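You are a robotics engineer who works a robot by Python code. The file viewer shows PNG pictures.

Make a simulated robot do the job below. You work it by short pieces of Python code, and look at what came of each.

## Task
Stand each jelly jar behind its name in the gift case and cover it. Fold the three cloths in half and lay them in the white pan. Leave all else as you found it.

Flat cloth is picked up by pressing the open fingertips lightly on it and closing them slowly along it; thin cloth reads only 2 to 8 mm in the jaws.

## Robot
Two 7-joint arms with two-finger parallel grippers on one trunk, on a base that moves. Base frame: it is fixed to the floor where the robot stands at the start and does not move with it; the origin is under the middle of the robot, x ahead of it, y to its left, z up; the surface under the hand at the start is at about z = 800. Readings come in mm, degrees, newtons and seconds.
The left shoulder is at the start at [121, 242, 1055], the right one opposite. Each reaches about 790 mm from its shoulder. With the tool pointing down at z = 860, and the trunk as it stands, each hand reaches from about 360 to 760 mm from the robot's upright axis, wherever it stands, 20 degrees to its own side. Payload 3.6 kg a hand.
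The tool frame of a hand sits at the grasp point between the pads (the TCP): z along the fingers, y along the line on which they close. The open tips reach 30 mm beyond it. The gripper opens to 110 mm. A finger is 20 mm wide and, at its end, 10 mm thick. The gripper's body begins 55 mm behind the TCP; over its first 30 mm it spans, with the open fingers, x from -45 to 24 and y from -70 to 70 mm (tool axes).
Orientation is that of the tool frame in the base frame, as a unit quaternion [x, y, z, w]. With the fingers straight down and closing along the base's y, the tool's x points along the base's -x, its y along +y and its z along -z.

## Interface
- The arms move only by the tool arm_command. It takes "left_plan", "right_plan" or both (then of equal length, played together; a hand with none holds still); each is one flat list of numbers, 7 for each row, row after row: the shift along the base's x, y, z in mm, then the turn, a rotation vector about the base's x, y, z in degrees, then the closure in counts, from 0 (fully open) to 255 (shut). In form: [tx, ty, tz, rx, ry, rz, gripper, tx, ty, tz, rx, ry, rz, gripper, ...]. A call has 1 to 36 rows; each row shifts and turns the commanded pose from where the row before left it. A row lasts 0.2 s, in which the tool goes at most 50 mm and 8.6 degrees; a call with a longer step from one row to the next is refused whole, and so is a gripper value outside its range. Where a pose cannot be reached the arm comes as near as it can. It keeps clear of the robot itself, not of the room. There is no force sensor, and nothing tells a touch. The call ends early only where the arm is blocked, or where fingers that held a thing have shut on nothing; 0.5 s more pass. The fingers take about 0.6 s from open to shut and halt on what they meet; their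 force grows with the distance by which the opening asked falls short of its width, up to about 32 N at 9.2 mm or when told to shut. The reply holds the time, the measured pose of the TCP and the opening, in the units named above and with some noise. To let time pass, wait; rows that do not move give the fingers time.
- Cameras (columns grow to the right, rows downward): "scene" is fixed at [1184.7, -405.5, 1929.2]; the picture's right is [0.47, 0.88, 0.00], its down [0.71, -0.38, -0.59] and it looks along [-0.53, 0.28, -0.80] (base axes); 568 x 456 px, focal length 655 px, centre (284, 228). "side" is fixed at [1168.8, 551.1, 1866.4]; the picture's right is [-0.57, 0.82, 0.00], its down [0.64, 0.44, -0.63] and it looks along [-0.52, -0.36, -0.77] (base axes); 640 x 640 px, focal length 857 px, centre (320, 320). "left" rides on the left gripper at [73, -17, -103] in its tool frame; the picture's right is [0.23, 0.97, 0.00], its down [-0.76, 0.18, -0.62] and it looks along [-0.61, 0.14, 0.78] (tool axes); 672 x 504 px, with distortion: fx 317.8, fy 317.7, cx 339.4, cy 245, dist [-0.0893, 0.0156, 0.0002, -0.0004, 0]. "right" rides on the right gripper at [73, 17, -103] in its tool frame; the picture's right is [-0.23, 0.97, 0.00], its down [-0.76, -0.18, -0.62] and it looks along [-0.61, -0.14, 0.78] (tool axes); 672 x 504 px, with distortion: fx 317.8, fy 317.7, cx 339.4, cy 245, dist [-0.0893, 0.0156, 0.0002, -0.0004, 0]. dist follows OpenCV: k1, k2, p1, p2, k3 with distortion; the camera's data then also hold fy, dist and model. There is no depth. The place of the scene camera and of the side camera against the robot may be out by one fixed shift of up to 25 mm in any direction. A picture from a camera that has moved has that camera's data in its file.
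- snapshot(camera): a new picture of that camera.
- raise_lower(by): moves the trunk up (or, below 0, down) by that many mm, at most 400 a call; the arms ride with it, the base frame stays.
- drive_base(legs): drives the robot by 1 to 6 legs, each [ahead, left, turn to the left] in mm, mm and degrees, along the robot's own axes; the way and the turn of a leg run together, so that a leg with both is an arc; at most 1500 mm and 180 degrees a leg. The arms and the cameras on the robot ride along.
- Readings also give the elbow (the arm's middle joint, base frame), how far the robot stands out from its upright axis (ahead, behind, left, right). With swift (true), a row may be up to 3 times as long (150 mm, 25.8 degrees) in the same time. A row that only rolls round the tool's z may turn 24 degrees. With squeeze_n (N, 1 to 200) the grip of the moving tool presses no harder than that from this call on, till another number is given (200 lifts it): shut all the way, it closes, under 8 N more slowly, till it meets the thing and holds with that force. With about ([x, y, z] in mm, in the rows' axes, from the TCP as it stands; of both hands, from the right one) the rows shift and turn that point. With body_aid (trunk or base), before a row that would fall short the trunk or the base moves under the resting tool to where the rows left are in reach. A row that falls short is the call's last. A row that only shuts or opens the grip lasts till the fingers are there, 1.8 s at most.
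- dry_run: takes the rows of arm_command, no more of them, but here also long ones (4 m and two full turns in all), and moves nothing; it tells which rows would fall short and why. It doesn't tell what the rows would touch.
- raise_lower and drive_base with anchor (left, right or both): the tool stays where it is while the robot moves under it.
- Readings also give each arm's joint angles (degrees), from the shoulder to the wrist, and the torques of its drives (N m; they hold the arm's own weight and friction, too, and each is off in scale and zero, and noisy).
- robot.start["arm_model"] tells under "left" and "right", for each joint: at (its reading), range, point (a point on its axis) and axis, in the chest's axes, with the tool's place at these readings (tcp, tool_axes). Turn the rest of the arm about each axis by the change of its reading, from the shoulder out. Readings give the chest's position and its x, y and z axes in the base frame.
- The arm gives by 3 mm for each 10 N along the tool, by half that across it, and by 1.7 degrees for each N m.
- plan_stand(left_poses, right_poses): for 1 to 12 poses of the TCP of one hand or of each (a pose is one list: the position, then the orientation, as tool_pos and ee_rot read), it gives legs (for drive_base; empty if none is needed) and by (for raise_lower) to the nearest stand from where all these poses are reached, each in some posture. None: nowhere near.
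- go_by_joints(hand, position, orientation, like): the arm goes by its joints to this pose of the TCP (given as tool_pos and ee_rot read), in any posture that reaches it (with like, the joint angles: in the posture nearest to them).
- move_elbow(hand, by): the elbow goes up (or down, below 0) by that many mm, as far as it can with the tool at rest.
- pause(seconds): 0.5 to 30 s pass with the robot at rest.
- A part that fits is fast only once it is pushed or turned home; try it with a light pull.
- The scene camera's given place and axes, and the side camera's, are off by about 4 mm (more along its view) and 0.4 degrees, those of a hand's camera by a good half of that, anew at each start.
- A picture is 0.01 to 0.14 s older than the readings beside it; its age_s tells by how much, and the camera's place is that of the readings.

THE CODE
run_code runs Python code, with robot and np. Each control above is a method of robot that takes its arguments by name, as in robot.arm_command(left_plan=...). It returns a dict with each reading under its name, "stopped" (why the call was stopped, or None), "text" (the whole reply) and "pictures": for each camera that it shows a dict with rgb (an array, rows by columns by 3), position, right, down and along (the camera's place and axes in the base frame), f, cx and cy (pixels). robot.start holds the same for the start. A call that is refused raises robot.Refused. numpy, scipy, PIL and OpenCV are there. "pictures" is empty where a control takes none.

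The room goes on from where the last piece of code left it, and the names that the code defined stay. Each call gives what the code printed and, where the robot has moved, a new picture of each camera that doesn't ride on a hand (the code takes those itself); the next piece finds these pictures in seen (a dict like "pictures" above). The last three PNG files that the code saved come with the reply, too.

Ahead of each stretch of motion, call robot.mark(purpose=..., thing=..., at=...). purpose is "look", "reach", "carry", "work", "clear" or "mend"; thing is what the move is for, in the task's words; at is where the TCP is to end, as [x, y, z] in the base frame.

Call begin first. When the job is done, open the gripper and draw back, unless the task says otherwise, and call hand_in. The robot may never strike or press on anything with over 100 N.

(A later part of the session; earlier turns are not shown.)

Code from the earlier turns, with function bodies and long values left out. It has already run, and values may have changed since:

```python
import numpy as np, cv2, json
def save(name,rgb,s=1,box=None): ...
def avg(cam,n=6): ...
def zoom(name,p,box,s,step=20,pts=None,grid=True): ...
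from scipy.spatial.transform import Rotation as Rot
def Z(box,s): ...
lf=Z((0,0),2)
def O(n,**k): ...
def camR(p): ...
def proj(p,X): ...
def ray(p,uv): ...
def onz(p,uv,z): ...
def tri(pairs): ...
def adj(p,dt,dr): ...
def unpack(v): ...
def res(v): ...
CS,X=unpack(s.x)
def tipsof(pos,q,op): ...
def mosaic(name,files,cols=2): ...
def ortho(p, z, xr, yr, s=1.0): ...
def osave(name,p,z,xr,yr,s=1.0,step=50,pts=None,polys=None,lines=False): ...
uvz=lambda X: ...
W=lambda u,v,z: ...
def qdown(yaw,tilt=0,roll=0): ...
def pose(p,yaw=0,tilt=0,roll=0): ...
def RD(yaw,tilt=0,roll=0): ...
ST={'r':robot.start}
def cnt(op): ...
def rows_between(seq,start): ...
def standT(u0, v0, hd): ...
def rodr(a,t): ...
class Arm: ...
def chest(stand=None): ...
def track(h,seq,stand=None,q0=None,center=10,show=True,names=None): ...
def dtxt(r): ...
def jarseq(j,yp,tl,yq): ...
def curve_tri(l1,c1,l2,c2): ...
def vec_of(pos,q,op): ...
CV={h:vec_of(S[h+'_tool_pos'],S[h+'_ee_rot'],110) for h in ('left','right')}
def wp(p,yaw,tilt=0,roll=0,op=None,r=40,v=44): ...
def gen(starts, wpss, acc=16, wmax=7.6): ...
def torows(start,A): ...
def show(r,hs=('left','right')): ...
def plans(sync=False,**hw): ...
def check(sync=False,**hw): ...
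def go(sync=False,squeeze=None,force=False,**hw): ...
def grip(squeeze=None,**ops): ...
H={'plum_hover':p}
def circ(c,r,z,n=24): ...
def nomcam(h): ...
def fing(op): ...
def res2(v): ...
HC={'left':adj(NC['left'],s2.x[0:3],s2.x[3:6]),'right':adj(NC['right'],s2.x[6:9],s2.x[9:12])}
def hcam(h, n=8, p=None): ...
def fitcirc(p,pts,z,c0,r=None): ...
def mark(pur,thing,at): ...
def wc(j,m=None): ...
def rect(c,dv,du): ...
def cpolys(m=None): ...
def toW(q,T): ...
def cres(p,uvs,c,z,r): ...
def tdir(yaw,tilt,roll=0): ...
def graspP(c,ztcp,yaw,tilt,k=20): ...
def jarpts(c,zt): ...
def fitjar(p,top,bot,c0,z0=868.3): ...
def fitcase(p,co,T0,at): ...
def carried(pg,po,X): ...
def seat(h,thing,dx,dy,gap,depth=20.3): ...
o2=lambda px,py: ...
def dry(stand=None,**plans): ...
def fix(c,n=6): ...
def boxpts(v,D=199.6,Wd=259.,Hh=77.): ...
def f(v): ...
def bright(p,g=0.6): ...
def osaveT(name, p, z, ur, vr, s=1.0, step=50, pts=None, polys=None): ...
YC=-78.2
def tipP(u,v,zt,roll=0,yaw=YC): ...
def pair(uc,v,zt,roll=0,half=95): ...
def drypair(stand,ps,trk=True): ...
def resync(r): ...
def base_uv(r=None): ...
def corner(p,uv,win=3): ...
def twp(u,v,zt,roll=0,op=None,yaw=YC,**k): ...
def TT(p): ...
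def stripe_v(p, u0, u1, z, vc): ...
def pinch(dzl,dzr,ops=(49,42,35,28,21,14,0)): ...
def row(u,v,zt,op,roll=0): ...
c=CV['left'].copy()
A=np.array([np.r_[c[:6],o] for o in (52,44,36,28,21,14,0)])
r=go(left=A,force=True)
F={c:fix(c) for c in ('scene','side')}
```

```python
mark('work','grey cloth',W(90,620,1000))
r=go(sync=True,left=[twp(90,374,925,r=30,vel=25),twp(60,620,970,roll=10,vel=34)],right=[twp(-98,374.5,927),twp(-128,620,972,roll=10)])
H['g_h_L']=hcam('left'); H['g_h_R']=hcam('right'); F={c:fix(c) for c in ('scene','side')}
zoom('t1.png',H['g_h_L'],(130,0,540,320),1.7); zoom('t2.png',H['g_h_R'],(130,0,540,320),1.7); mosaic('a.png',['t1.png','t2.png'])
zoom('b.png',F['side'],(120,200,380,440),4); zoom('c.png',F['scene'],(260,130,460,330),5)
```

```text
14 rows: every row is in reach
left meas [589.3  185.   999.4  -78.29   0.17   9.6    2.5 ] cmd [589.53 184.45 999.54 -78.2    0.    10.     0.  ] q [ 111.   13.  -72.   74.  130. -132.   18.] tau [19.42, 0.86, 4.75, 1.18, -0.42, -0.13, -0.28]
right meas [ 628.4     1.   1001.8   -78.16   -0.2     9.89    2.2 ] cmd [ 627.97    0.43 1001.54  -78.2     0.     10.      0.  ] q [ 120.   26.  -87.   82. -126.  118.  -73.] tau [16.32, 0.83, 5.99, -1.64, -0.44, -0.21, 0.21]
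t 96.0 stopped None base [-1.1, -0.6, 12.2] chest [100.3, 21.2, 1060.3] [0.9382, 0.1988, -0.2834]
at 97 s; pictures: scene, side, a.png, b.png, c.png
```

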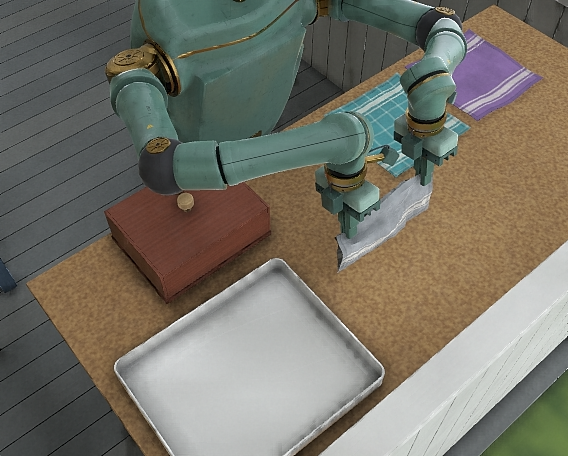

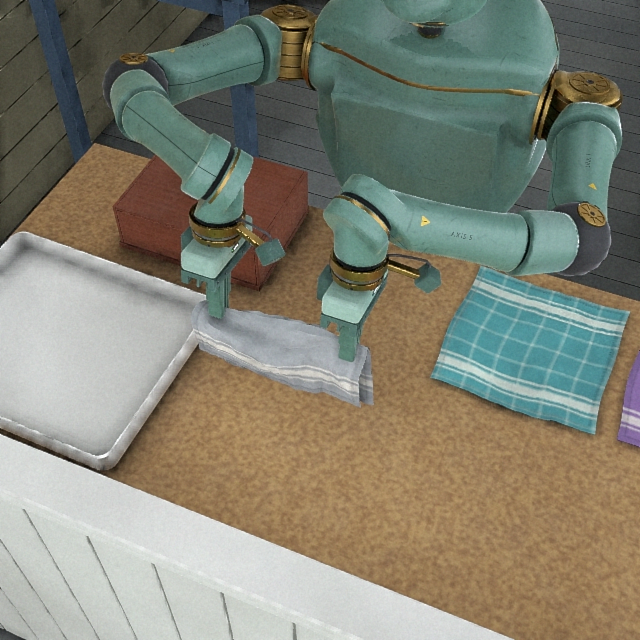

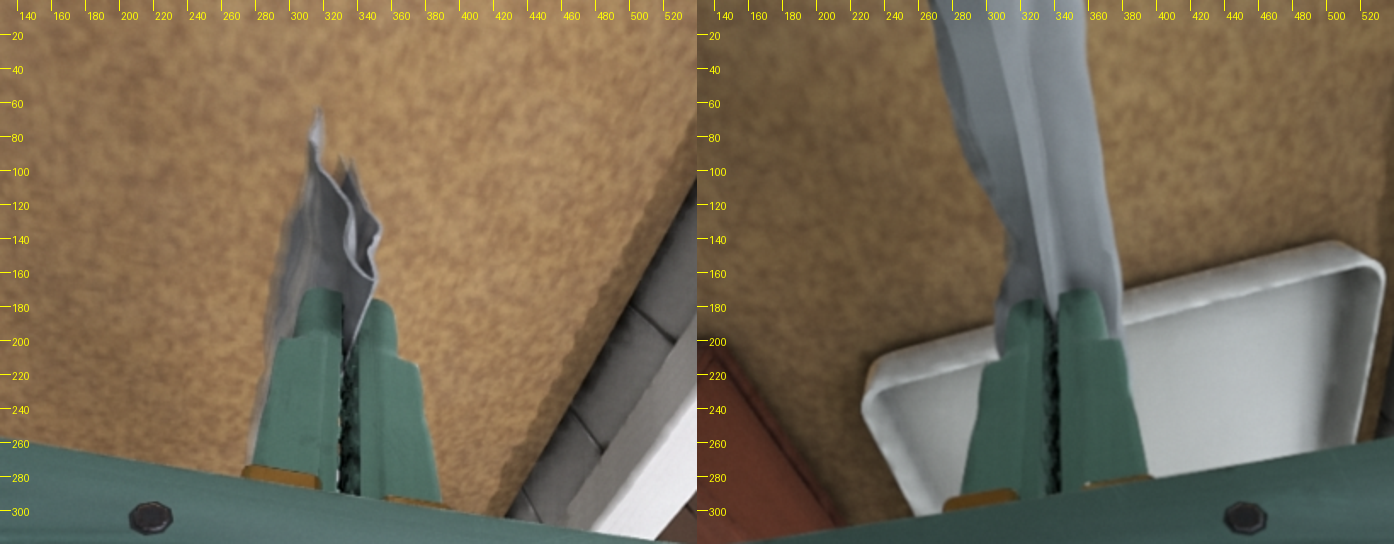

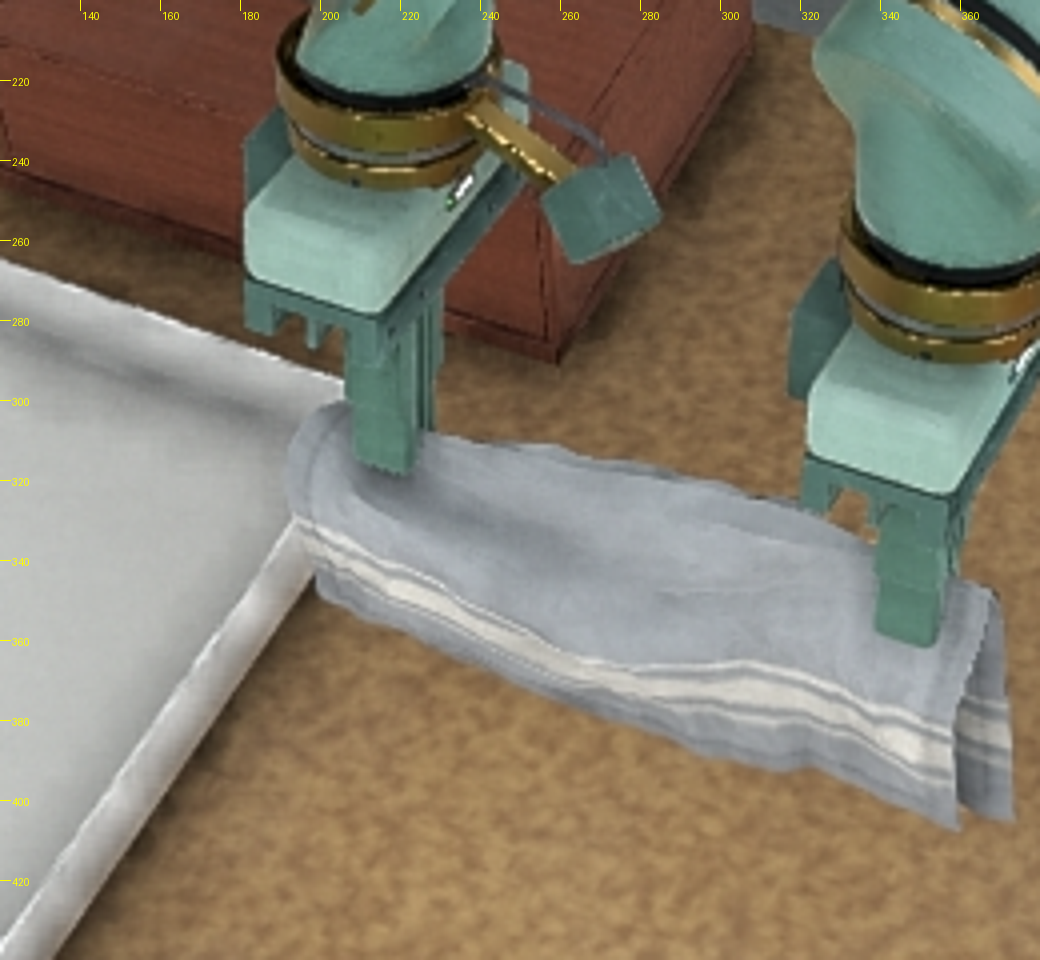

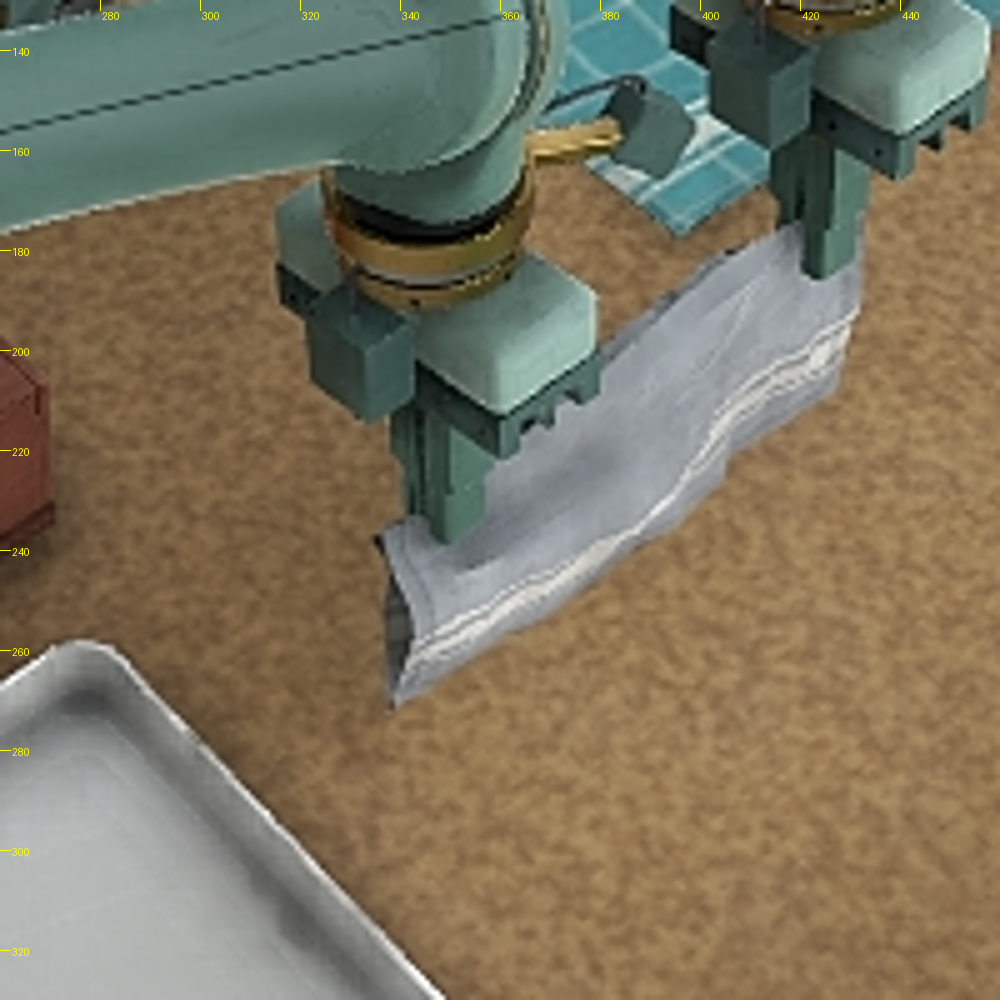

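```python
def slide(u1,v1=-1.0):
    x,y,h=ST['r']['robot x, y, heading']; d=W(u1,v1,0)-np.array([x,y,0]); d=Rot.from_euler('z',-h,degrees=True).apply(d)
    dh=11.8-h; dh=0.0 if abs(dh)<0.7 else dh
    t0=ST['r']['clock']; r=robot.drive_base(legs=[[float(d[0]),float(d[1]),float(dh)]]); resync(r); show(r); print('base uv',base_uv(),'took',round(r['clock']-t0,1),r['stands out']); 
    if r['stopped']: print(r['text'])
    return r
TP=np.radians(10.1); UP=np.array([-np.sin(TP),np.cos(TP),0]); VP=np.array([np.cos(TP),np.sin(TP),0]); YP=10.1-90
WP=lambda u,v,z:u*UP+v*VP+np.array([0,0,z])
def pwp(u,v,zt,roll=0,op=None,r=40,vel=44): return wp(WP(u,v,zt)-30*tdir(YP,0,roll),YP,0,roll,op=op,r=r,v=vel)
for q in [(178,502),(1113,650),(40,648),(1197,790)]:
    d=ray(HC['left'],lf(*q)); print(HC['left']['position']+d*(23.2-HC['left']['position'][0])/d[0])
mark('carry','grey cloth',W(-210,620,1000))
r=slide(-270)
H['g_d_L']=hcam('left'); H['g_d_R']=hcam('right'); F={c:fix(c) for c in ('scene','side')}
def osaveP(name,p,z,ur,vr,s=1.0,step=20,polys=None):
    Rz=Rot.from_euler('z',-10.1,degrees=True).as_matrix(); q=dict(p); q['position']=Rz@p['position']
    for k in ('right','down','along'): q[k]=Rz@p[k]
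    osave(name,q,z,vr,ur,s,step,polys=[[(b,a) for a,b in pl] for pl in polys] if polys else None)
PAN=[(-562,508.5),(-181,508.5),(-181,825),(-562,825)]
osaveP('t1.png',H['g_d_L'],836.5,(-600,-140),(420,870),1.5,polys=[PAN]); osaveP('t2.png',H['g_d_R'],836.5,(-600,-140),(420,870),1.5,polys=[PAN]); mosaic('a.png',['t1.png','t2.png'])
```

```text
[ 23.2  -54.73 -56.17]
[ 23.2   54.88 -56.5 ]
[ 23.2  -55.23 -74.9 ]
[ 23.2   54.69 -75.16]
left meas [642.8  -74.9  998.8  -78.01  -0.11   9.8    2.5 ] cmd [642.8  -74.9  998.8  -78.01  -0.11   9.8    0.  ] q [ 111.   13.  -72.   75.  129. -132.   18.] tau [19.53, 0.87, 4.77, 1.54, -0.4, -0.12, -0.29]
right meas [ 682.2  -258.7  1001.8   -77.84   -0.17    9.89    2.2 ] cmd [ 682.2  -258.7  1001.8   -77.84   -0.17    9.89    0.  ] q [ 120.   26.  -87.   82. -126.  118.  -73.] tau [16.39, 0.0, 5.62, -1.74, -0.39, -0.17, 0.21]
t 100.0 stopped None base [54.5, -260.3, 12.5] chest [154.4, -240.6, 1060.4] [0.9373, 0.2026, -0.2834]
base uv (np.float64(-265.9442161200442), np.float64(0.11795039309380143), 12.5) took 4.0 [660.0, 290.0, 360.0, 420.0]
at 101 s; pictures: scene, side, a.png
```

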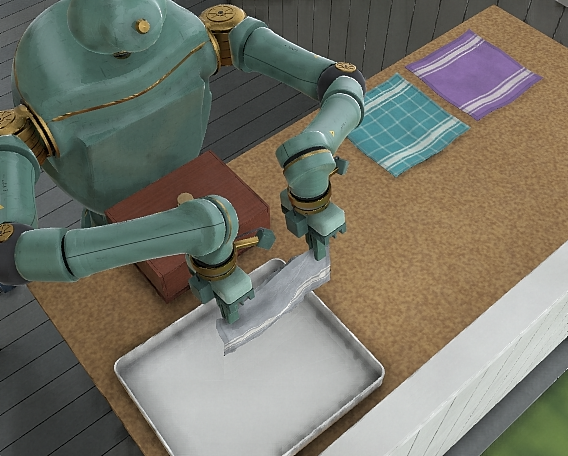

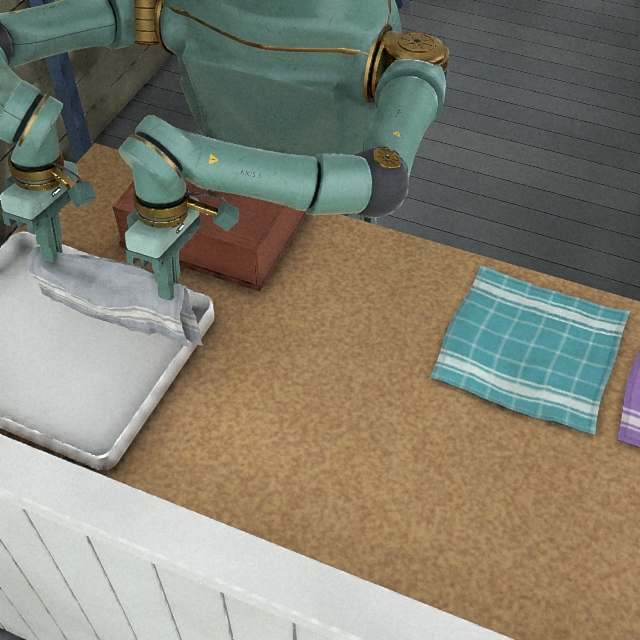

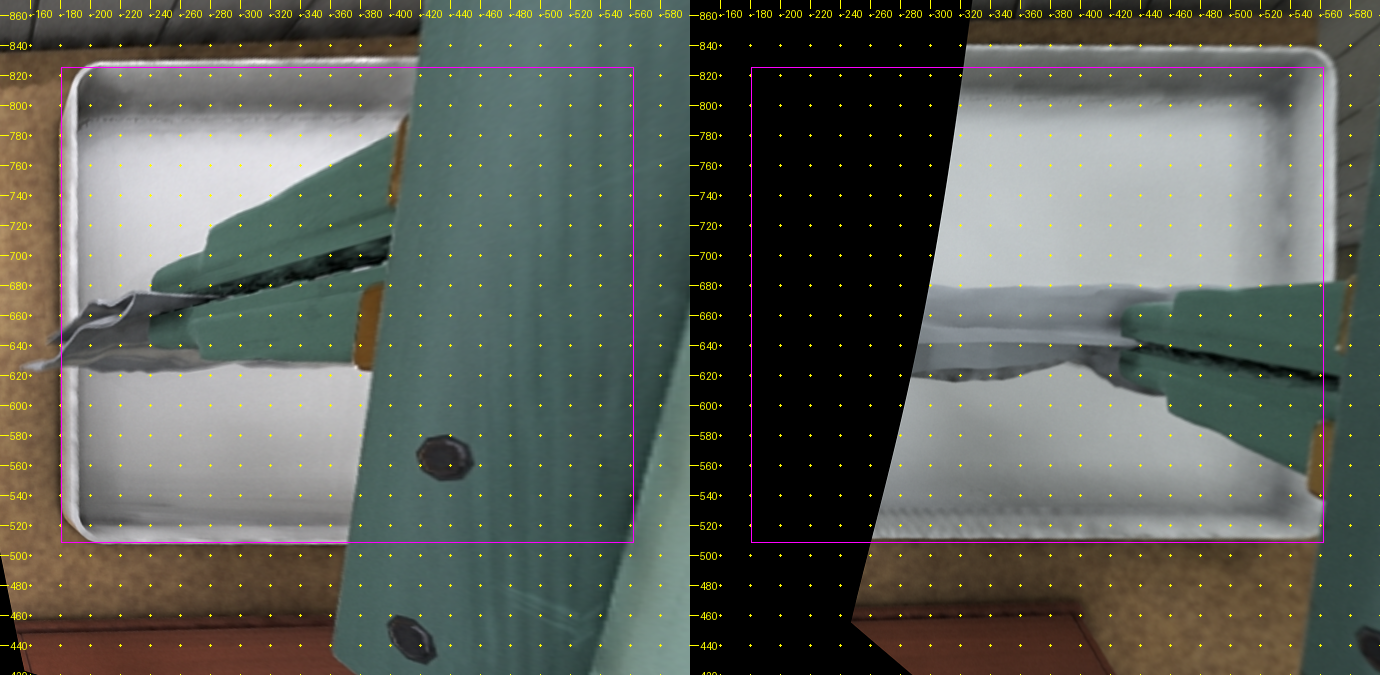

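```python
def lay(path,uL,uR,dz=(0,3),dv=(0,0)):
    L=[pwp(uL,v+dv[0],z+dz[0],ro,r=r_,vel=ve) for v,z,ro,r_,ve in path]; R_=[pwp(uR,v+dv[1],z+dz[1],ro,r=r_,vel=ve) for v,z,ro,r_,ve in path]
    return go(sync=True,left=L,right=R_)
mark('carry','grey cloth',WP(-274,543,849))
r=lay([(745,935,20,25,32),(700,900,20,30,20),(625,858,20,30,22),(585,834,20,20,20),(554,820,20,10,14)],-273,-463,dv=(-1,2))
H['g_l_L']=hcam('left'); H['g_l_R']=hcam('right'); F={c:fix(c) for c in ('scene','side')}
zoom('t1.png',H['g_l_L'],(130,0,640,320),1.4); zoom('t2.png',H['g_l_R'],(130,0,640,320),1.4); mosaic('a.png',['t1.png','t2.png'])
zoom('b.png',F['side'],(0,190,240,420),4); zoom('c.png',F['scene'],(100,220,340,420),4.5)
```

```text
17 rows: every row is in reach
left meas [ 581.9  -173.9   848.4   -79.96    0.03   19.86    2.5 ] cmd [ 582.2  -173.59  848.19  -79.9     0.     20.      0.  ] q [  94.    9.  -81.   98.   99. -119.   33.] tau [18.08, -1.14, 5.17, 2.21, -0.4, -0.5, -0.29]
right meas [ 618.2  -360.1   851.2   -80.05    0.12   20.1     2.2 ] cmd [ 618.48 -360.12  851.19  -79.9     0.     20.      0.  ] q [ 101.   52.  -88.  121. -144.  100.  -48.] tau [12.6, 1.43, 6.39, -1.52, -0.46, 0.02, 0.2]
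t 104.8 stopped None base [54.5, -260.3, 12.5] chest [154.3, -241.0, 1060.4] [0.9373, 0.2028, -0.2834]
at 105 s; pictures: scene, side, a.png, b.png, c.png
```

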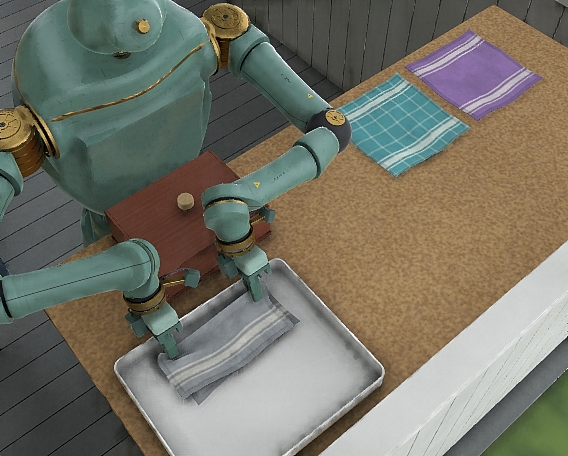

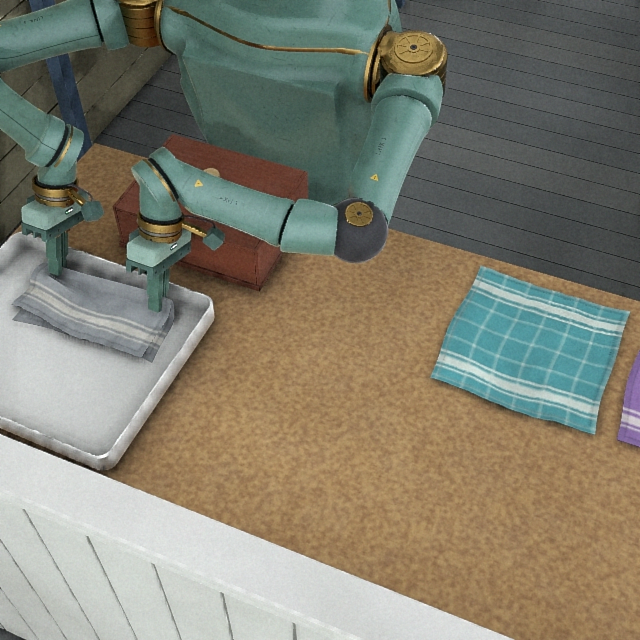

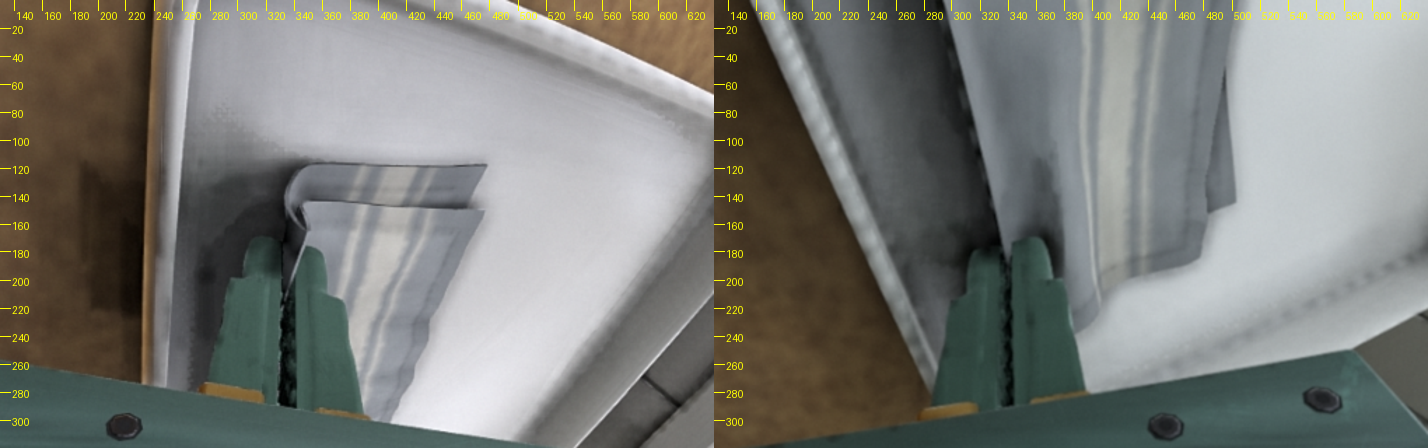

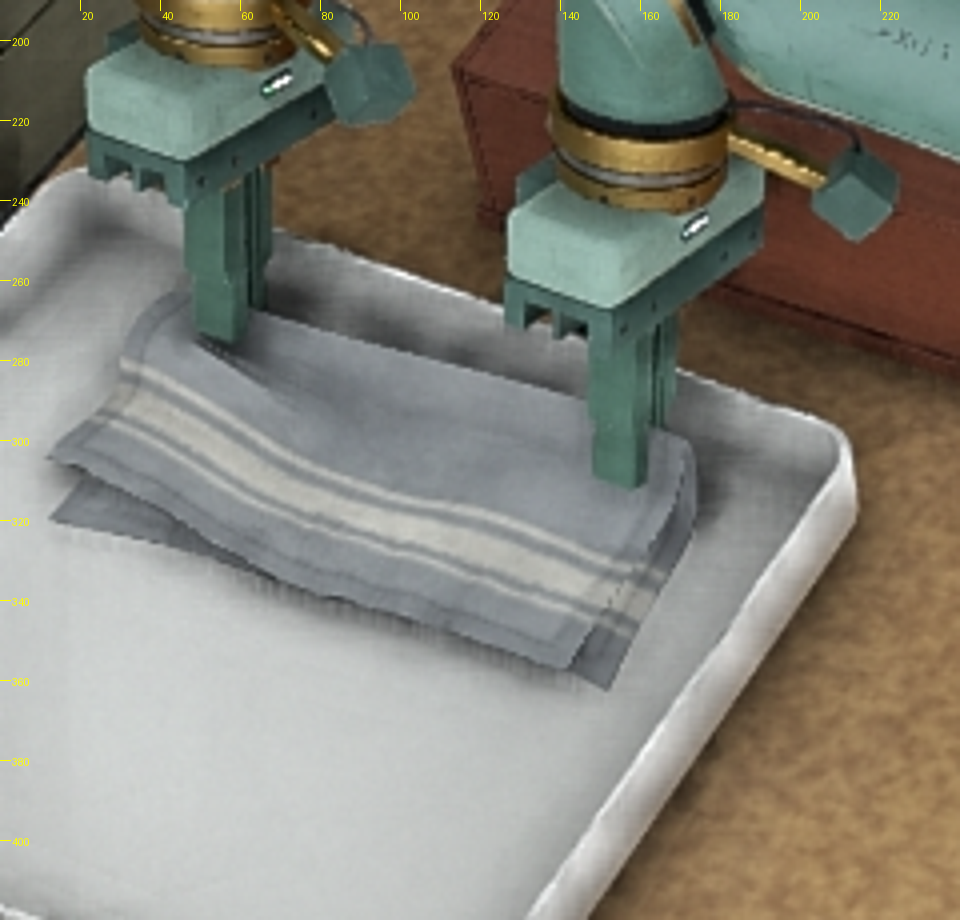

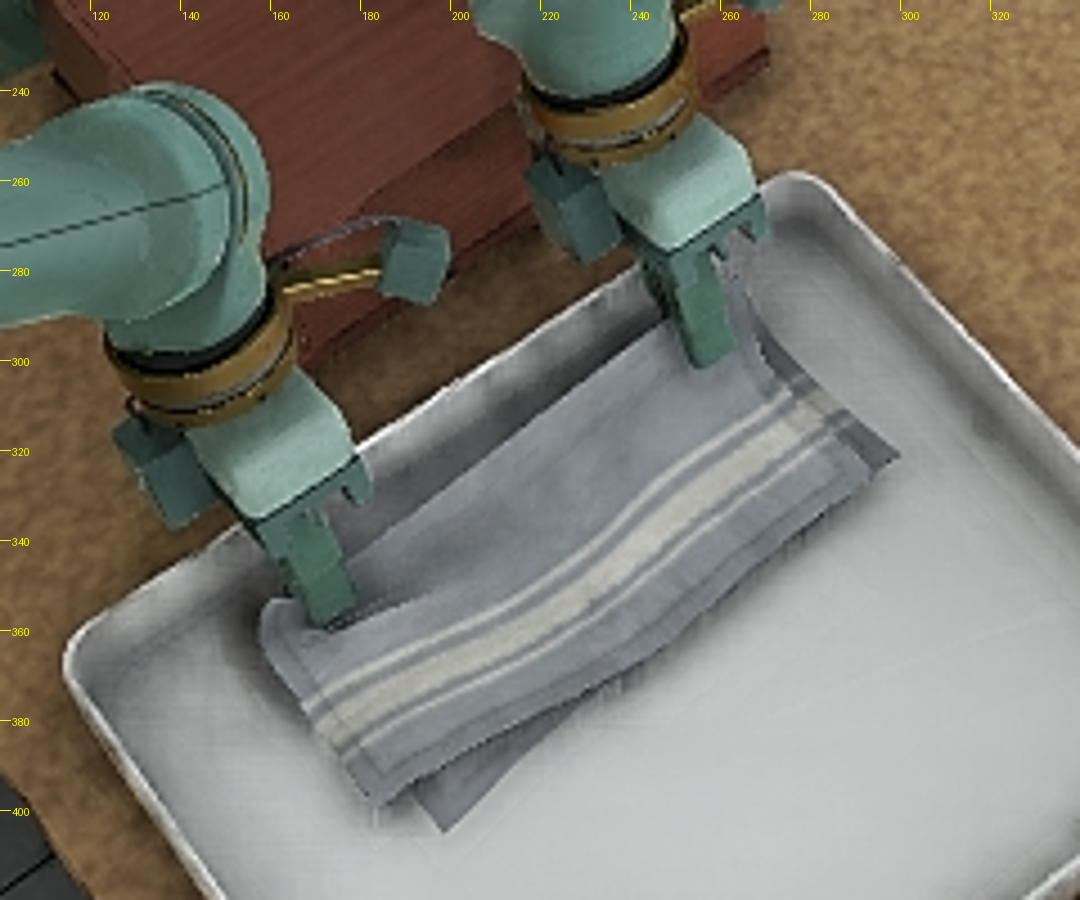

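```python
osaveP('t1.png',F['side'],811,(-560,-180),(490,720),1.9,polys=[PAN]); osaveP('t2.png',F['scene'],811,(-560,-180),(490,720),1.9,polys=[PAN])
osaveP('t3.png',H['g_l_L'],807,(-560,-180),(490,720),1.9,polys=[PAN]); osaveP('t4.png',H['g_l_R'],810,(-560,-180),(490,720),1.9,polys=[PAN])
mosaic('a.png',['t1.png','t2.png','t3.png','t4.png'])
upz=lambda X:np.array([X@UP,X@VP,X[2]])
s1=Z((0,190),4); s2_=Z((100,220),4.5)
for n,a,b in [('top R',(46,457),(378,806)),('bot R',(49,519),(445,834)),('top L',(568,669),(873,477)),('bot L',(609,690),(901,455))]:
    x=tri([(CS['side'],s1(*a)),(CS['scene'],s2_(*b))]); print(n,upz(x))
for n,a,b in [('L far finger tip',(620,487),(712,363)),('R far finger tip',(215,342),(332,625))]:
    x=tri([(CS['side'],s1(*a)),(CS['scene'],s2_(*b))]); print(n,upz(x))
```

```text
top R [-489.89  634.97  812.95]
bot R [-474.52  657.11  805.68]
top L [-246.79  638.77  809.73]
bot L [-229.75  637.21  805.36]
L far finger tip [-270.48  558.47  819.28]
R far finger tip [-463.    559.04  815.64]
at 105 s; pictures: a.png
```

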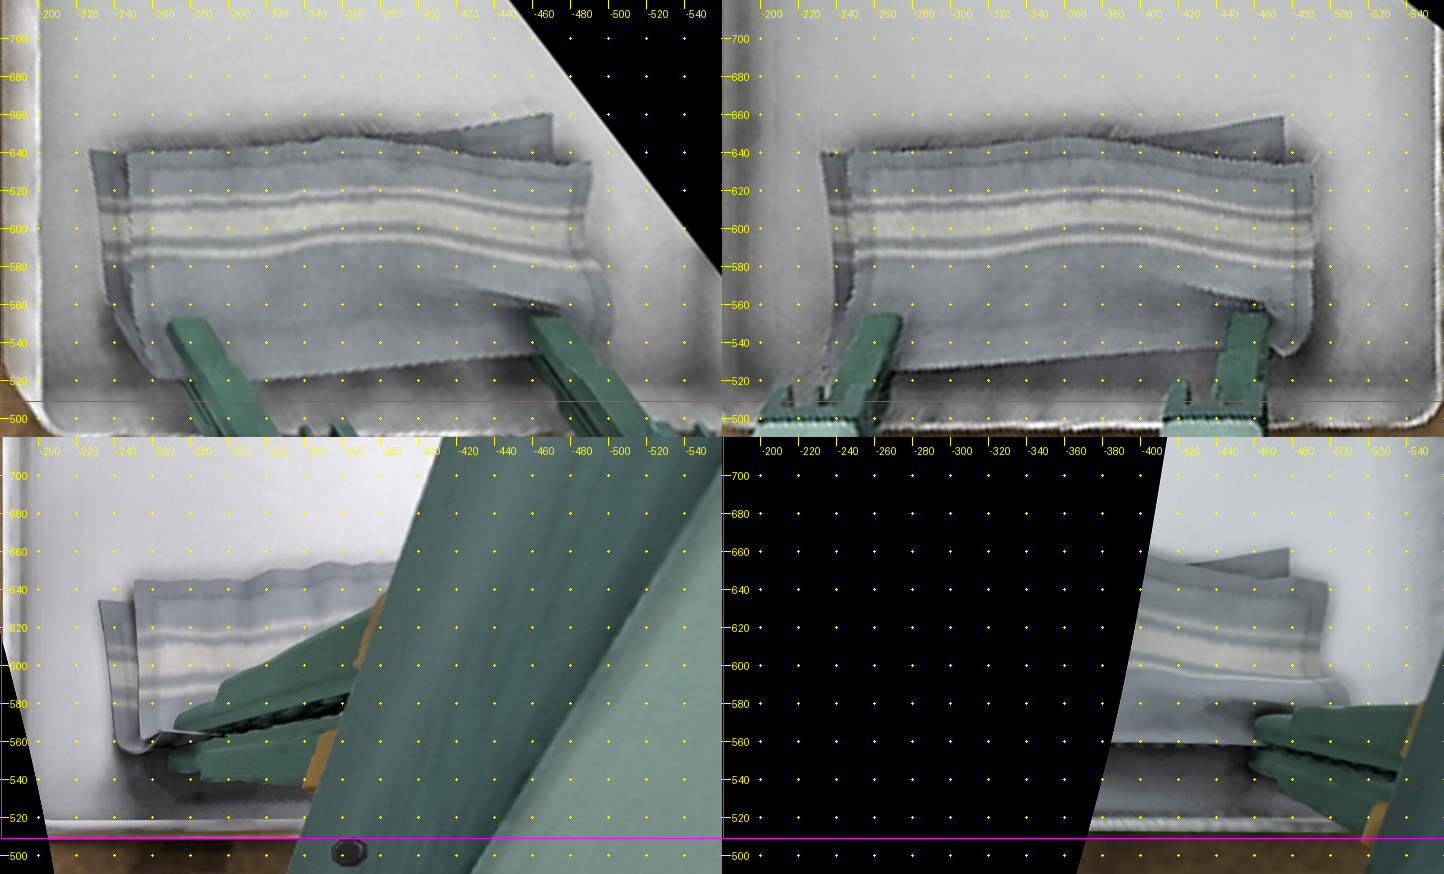

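```python
def prow(u,v,zt,roll,op): return np.array([*(WP(u,v,zt)-30*tdir(YP,0,roll)),YP,0,roll,op])
def release(uL,uR,v,z,roll,dv,dz,steps):
    As={}
    for h,u,a,b in (('left',uL,dv[0],dz[0]),('right',uR,dv[1],dz[1])):
        As[h]=np.array([prow(u,v+a+x,z+b+y,ro if ro is not None else roll,op) for x,y,ro,op in steps])
    return go(**As)
mark('clear','grey cloth',WP(-463,560,920))
r=release(-273,-463,554,820,20,(-1,2),(0,3),[(1,1,None,16),(2,3,None,19),(1,8,None,19),(-3,18,None,19),(-8,32,None,19),(-8,50,17,19),(0,66,12,19),(8,74,7,19)])
H['g_r_L']=hcam('left'); H['g_r_R']=hcam('right'); F={c:fix(c) for c in ('scene','side')}
zoom('t1.png',H['g_r_L'],(130,0,640,320),1.4); zoom('t2.png',H['g_r_R'],(130,0,640,320),1.4); mosaic('a.png',['t1.png','t2.png'])
zoom('b.png',F['side'],(0,190,240,420),4); zoom('c.png',F['scene'],(100,220,340,420),4.5)
```

```text
8 rows: every row is in reach
left meas [ 596.4  -171.2   923.2   -80.1     0.29    7.14   19.5 ] cmd [ 596.58 -171.03  923.78  -79.9     0.      7.     19.  ] q [ 105.    6.  -77.   84.  123. -125.   27.] tau [18.42, -0.84, 5.29, 1.68, -0.26, 0.09, -0.26]
right meas [ 633.2  -357.7   926.7   -79.74   -0.26    7.1    19.2 ] cmd [ 632.86 -357.56  926.78  -79.9     0.      7.     19.  ] q [ 112.   47.  -86.  106. -128.  114.  -66.] tau [13.57, 0.36, 6.45, -1.84, -0.21, -0.17, 0.26]
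t 107.7 stopped None base [54.5, -260.3, 12.5] chest [154.4, -241.0, 1060.4] [0.9373, 0.2028, -0.2834]
at 108 s; pictures: scene, side, a.png, b.png, c.png
```

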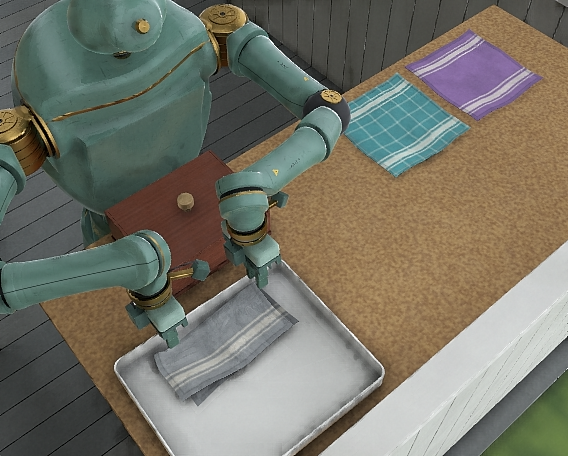

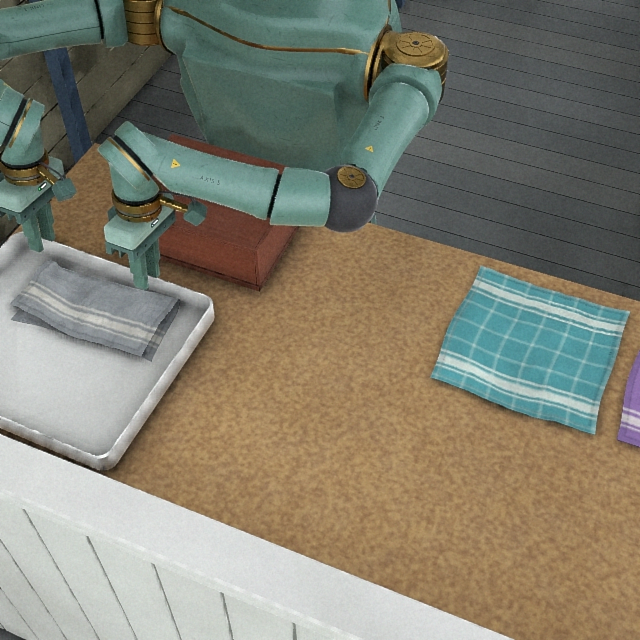

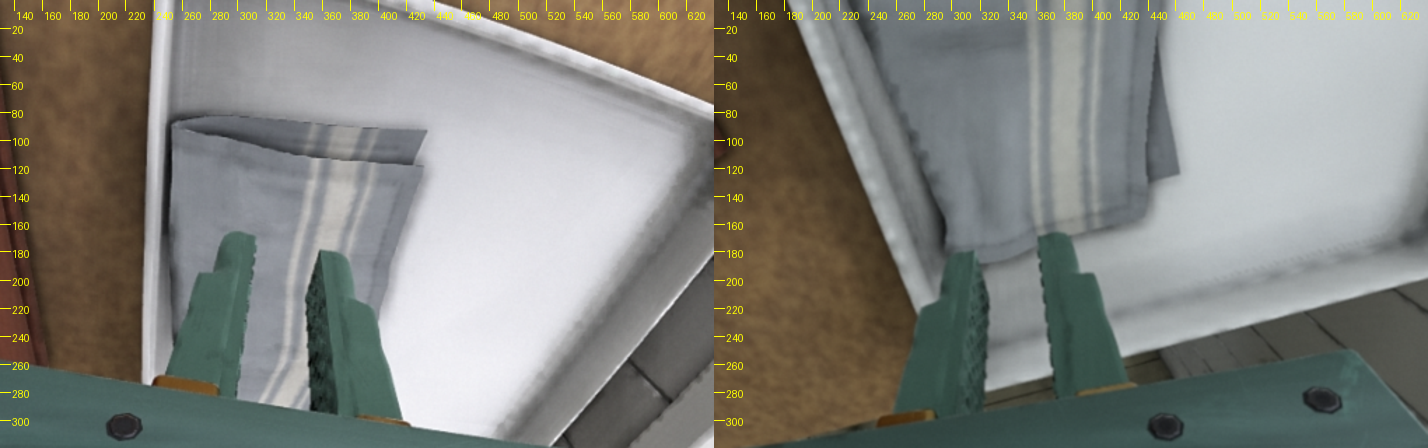

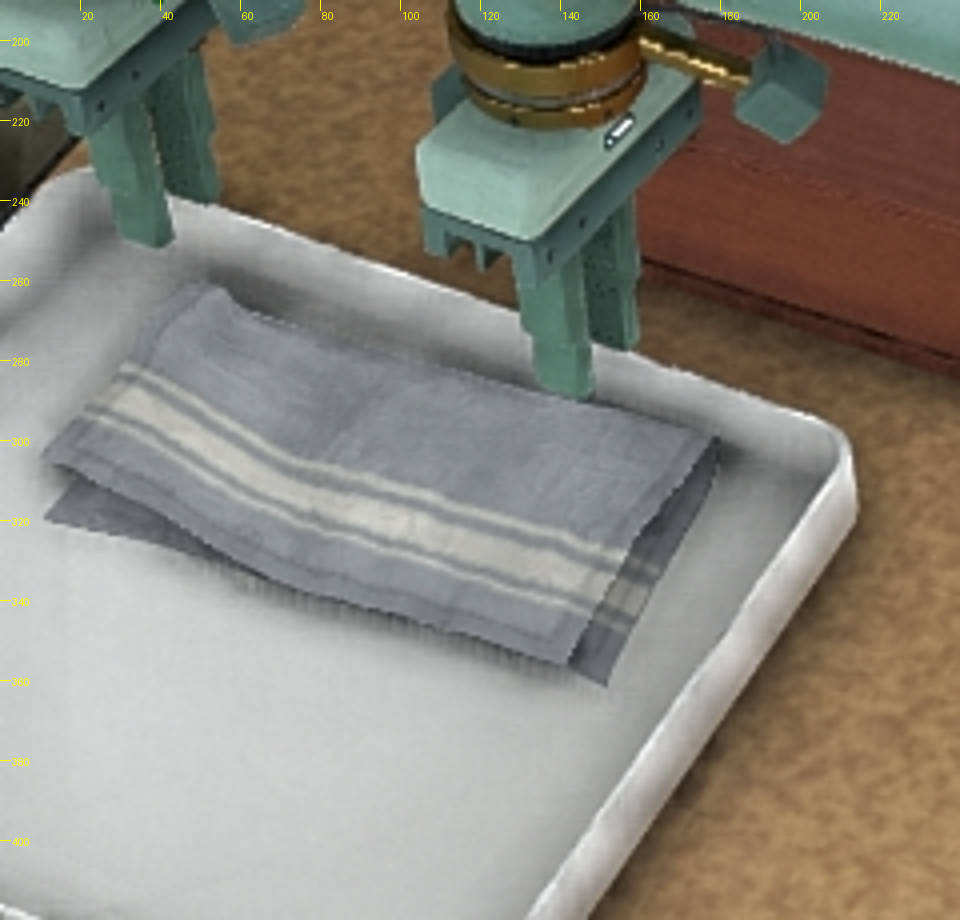

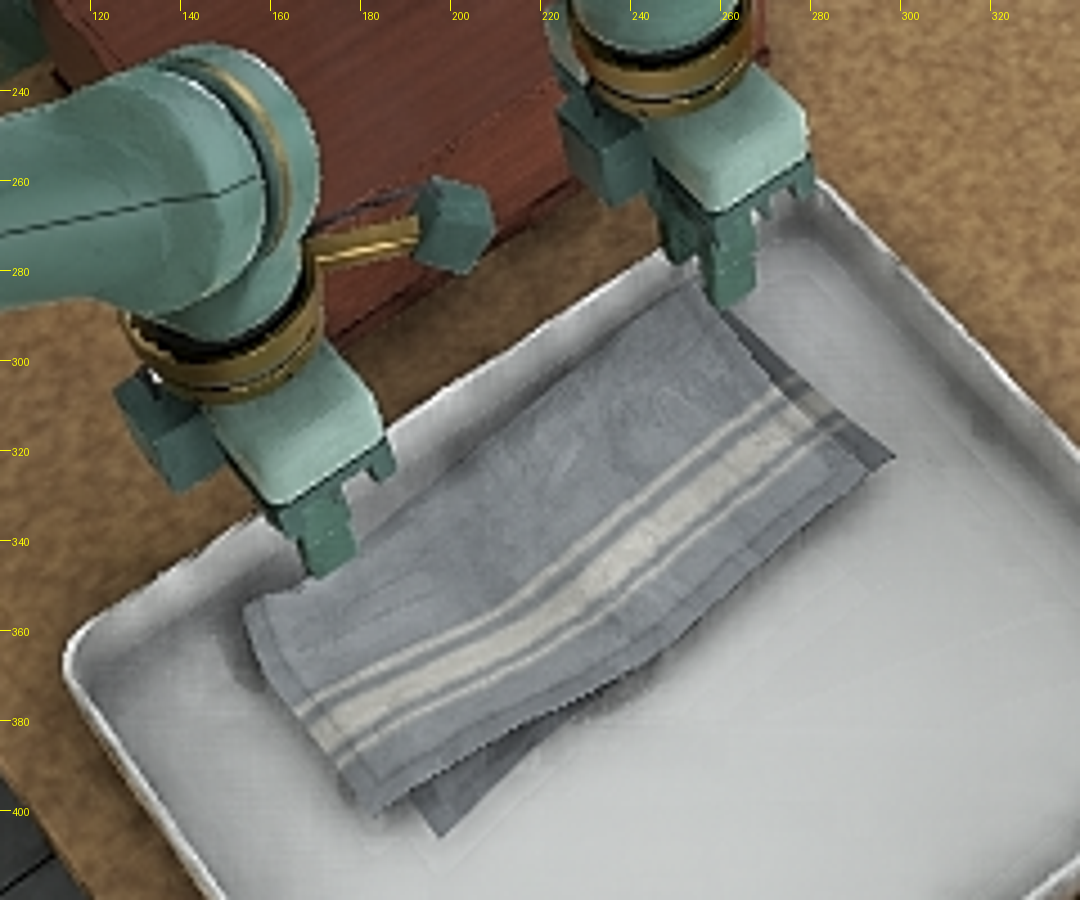

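```python
osaveP('t1.png',F['side'],809,(-560,-180),(490,720),1.9,polys=[PAN]); osaveP('t2.png',F['scene'],809,(-560,-180),(490,720),1.9,polys=[PAN])
osaveP('t3.png',H['g_r_L'],807,(-560,-180),(490,720),1.9,polys=[PAN]); osaveP('t4.png',H['g_r_R'],812,(-560,-180),(490,720),1.9,polys=[PAN])
mosaic('a.png',['t1.png','t2.png','t3.png','t4.png'])
for n,a,b in [('top R',(42,457),(374,812)),('bot R',(44,519),(441,838)),('top L',(568,665),(868,476)),('bot L',(607,687),(896,457)),('fold R',(197,283),(245,606)),('fold L',(719,437),(690,283))]:
    x=tri([(CS['side'],s1(*a)),(CS['scene'],s2_(*b))]); print(n,upz(x))
zoom('b.png',H['g_r_R'],(240,0,500,220),4); zoom('c.png',H['g_l_R'],(280,40,540,260),4)
```

```text
top R [-492.24  635.26  811.73]
bot R [-476.63  657.52  805.29]
top L [-248.01  636.93  809.32]
bot L [-231.64  636.05  804.47]
fold R [-487.22  534.26  818.77]
fold L [-251.63  516.29  812.81]
at 108 s; pictures: a.png, b.png, c.png
```

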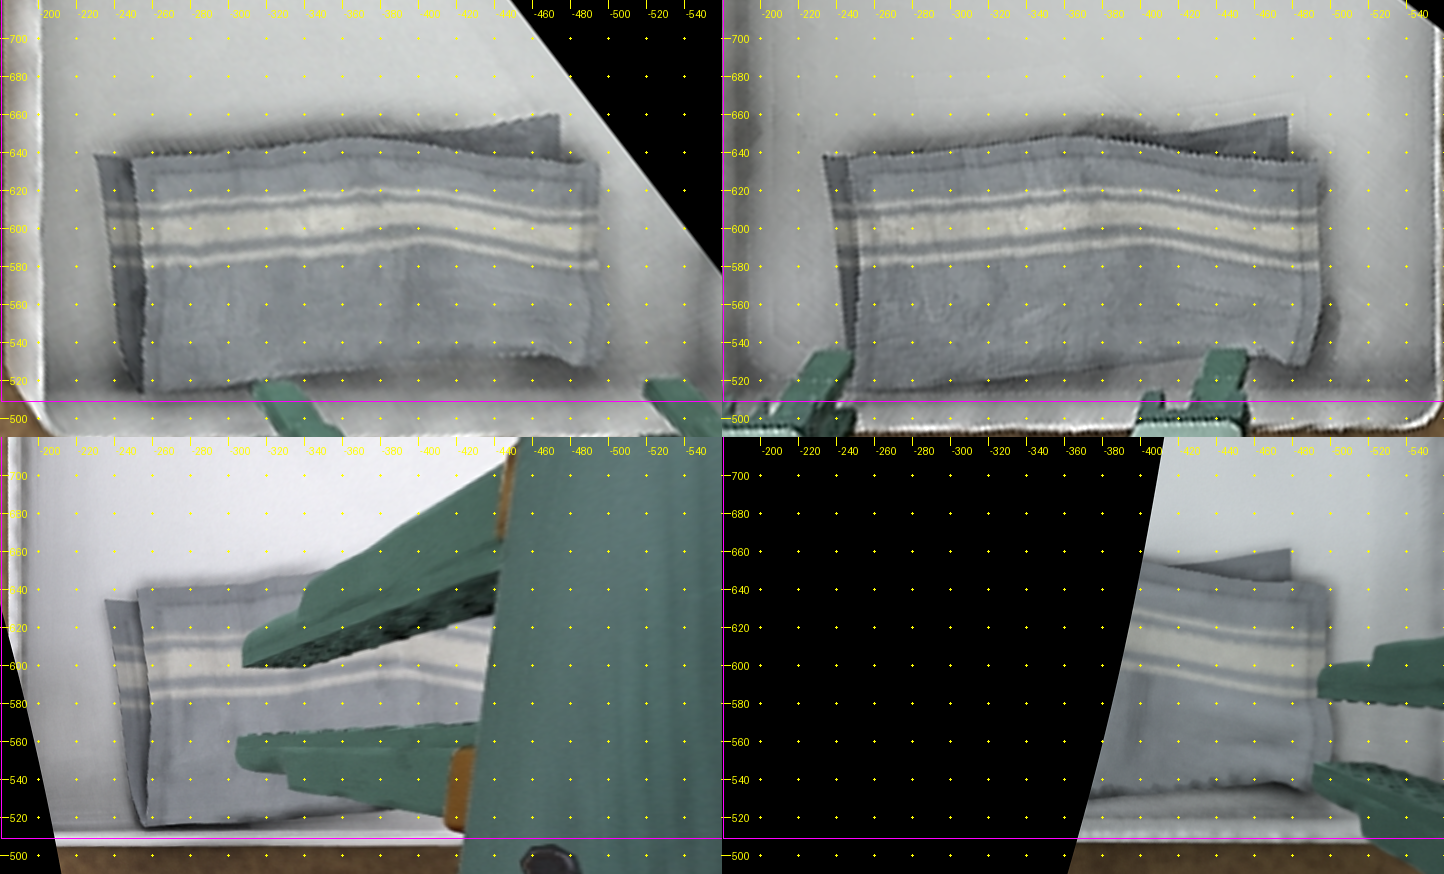

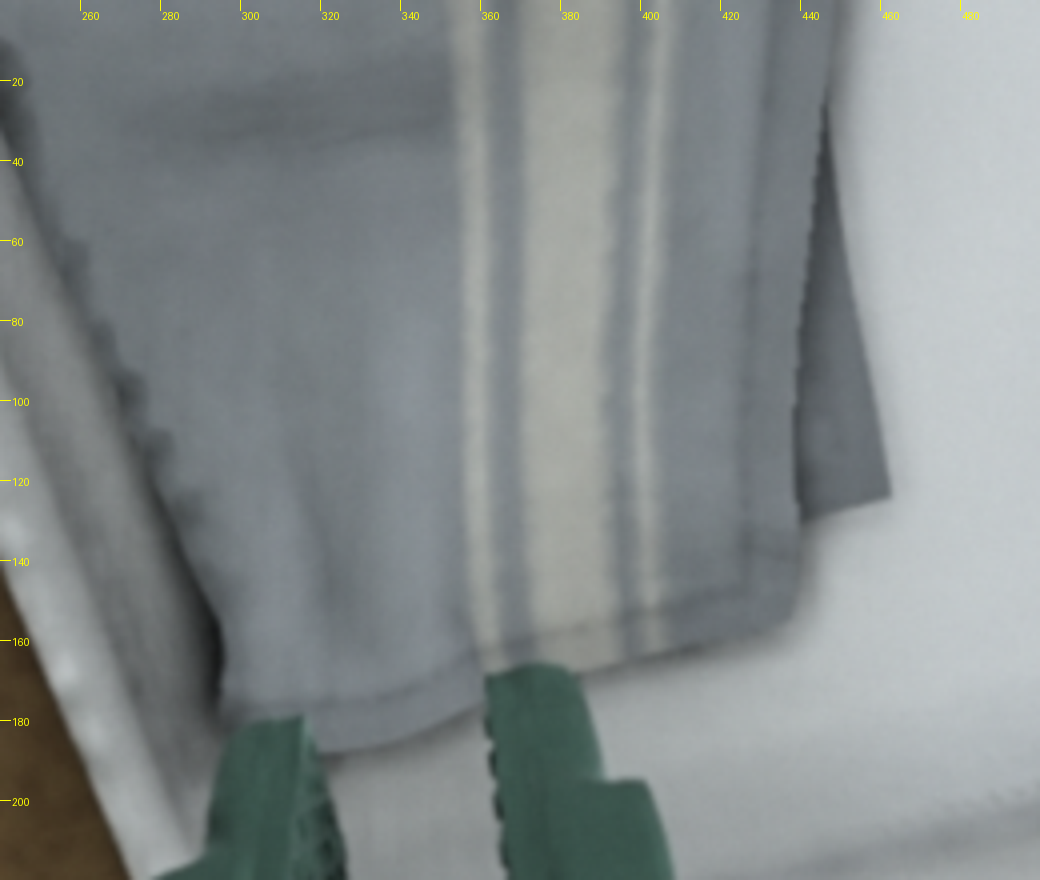

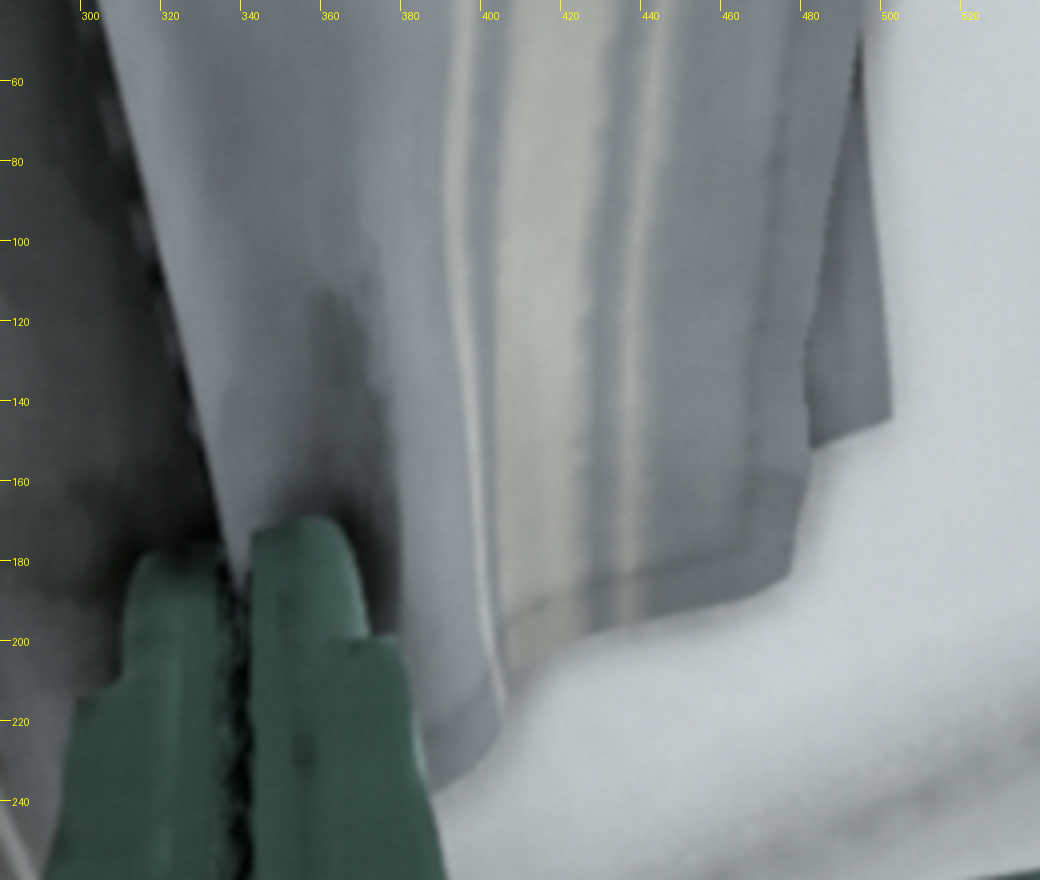

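```python
mark('mend','grey cloth',WP(-495,618,836))
r=go(right=[pwp(-495,618,850,0,r=22,vel=35),pwp(-495,618,822,0,r=5,vel=20),pwp(-495,618,806,0,vel=6)])
p=H['g_m_R']=hcam('right'); print(p['tool'][0])
zoom('a.png',p,(200,40,520,290),4)
osaveP('b.png',p,808,(-560,-380),(520,700),5,polys=[[(-485,598.5),(-505,598.5),(-505,637.5),(-485,637.5)]])
```

```text
8 rows: every row is in reach
right meas [ 695.1  -378.8   840.8   -79.86    0.03    0.32   19.2 ] cmd [ 695.23 -378.95  836.    -79.9     0.      0.     19.  ] q [ 104.   42.  -90.   85. -126.  106.  -78.] tau [10.52, 0.11, 4.1, -0.8, 0.22, -0.18, 0.23]
t 109.6 stopped None base [54.5, -260.3, 12.5] chest [153.4, -241.1, 1061.0] [0.9378, 0.2026, -0.282]
[ 695.13 -378.92  839.64]
at 110 s; pictures: scene, side, a.png, b.png
```

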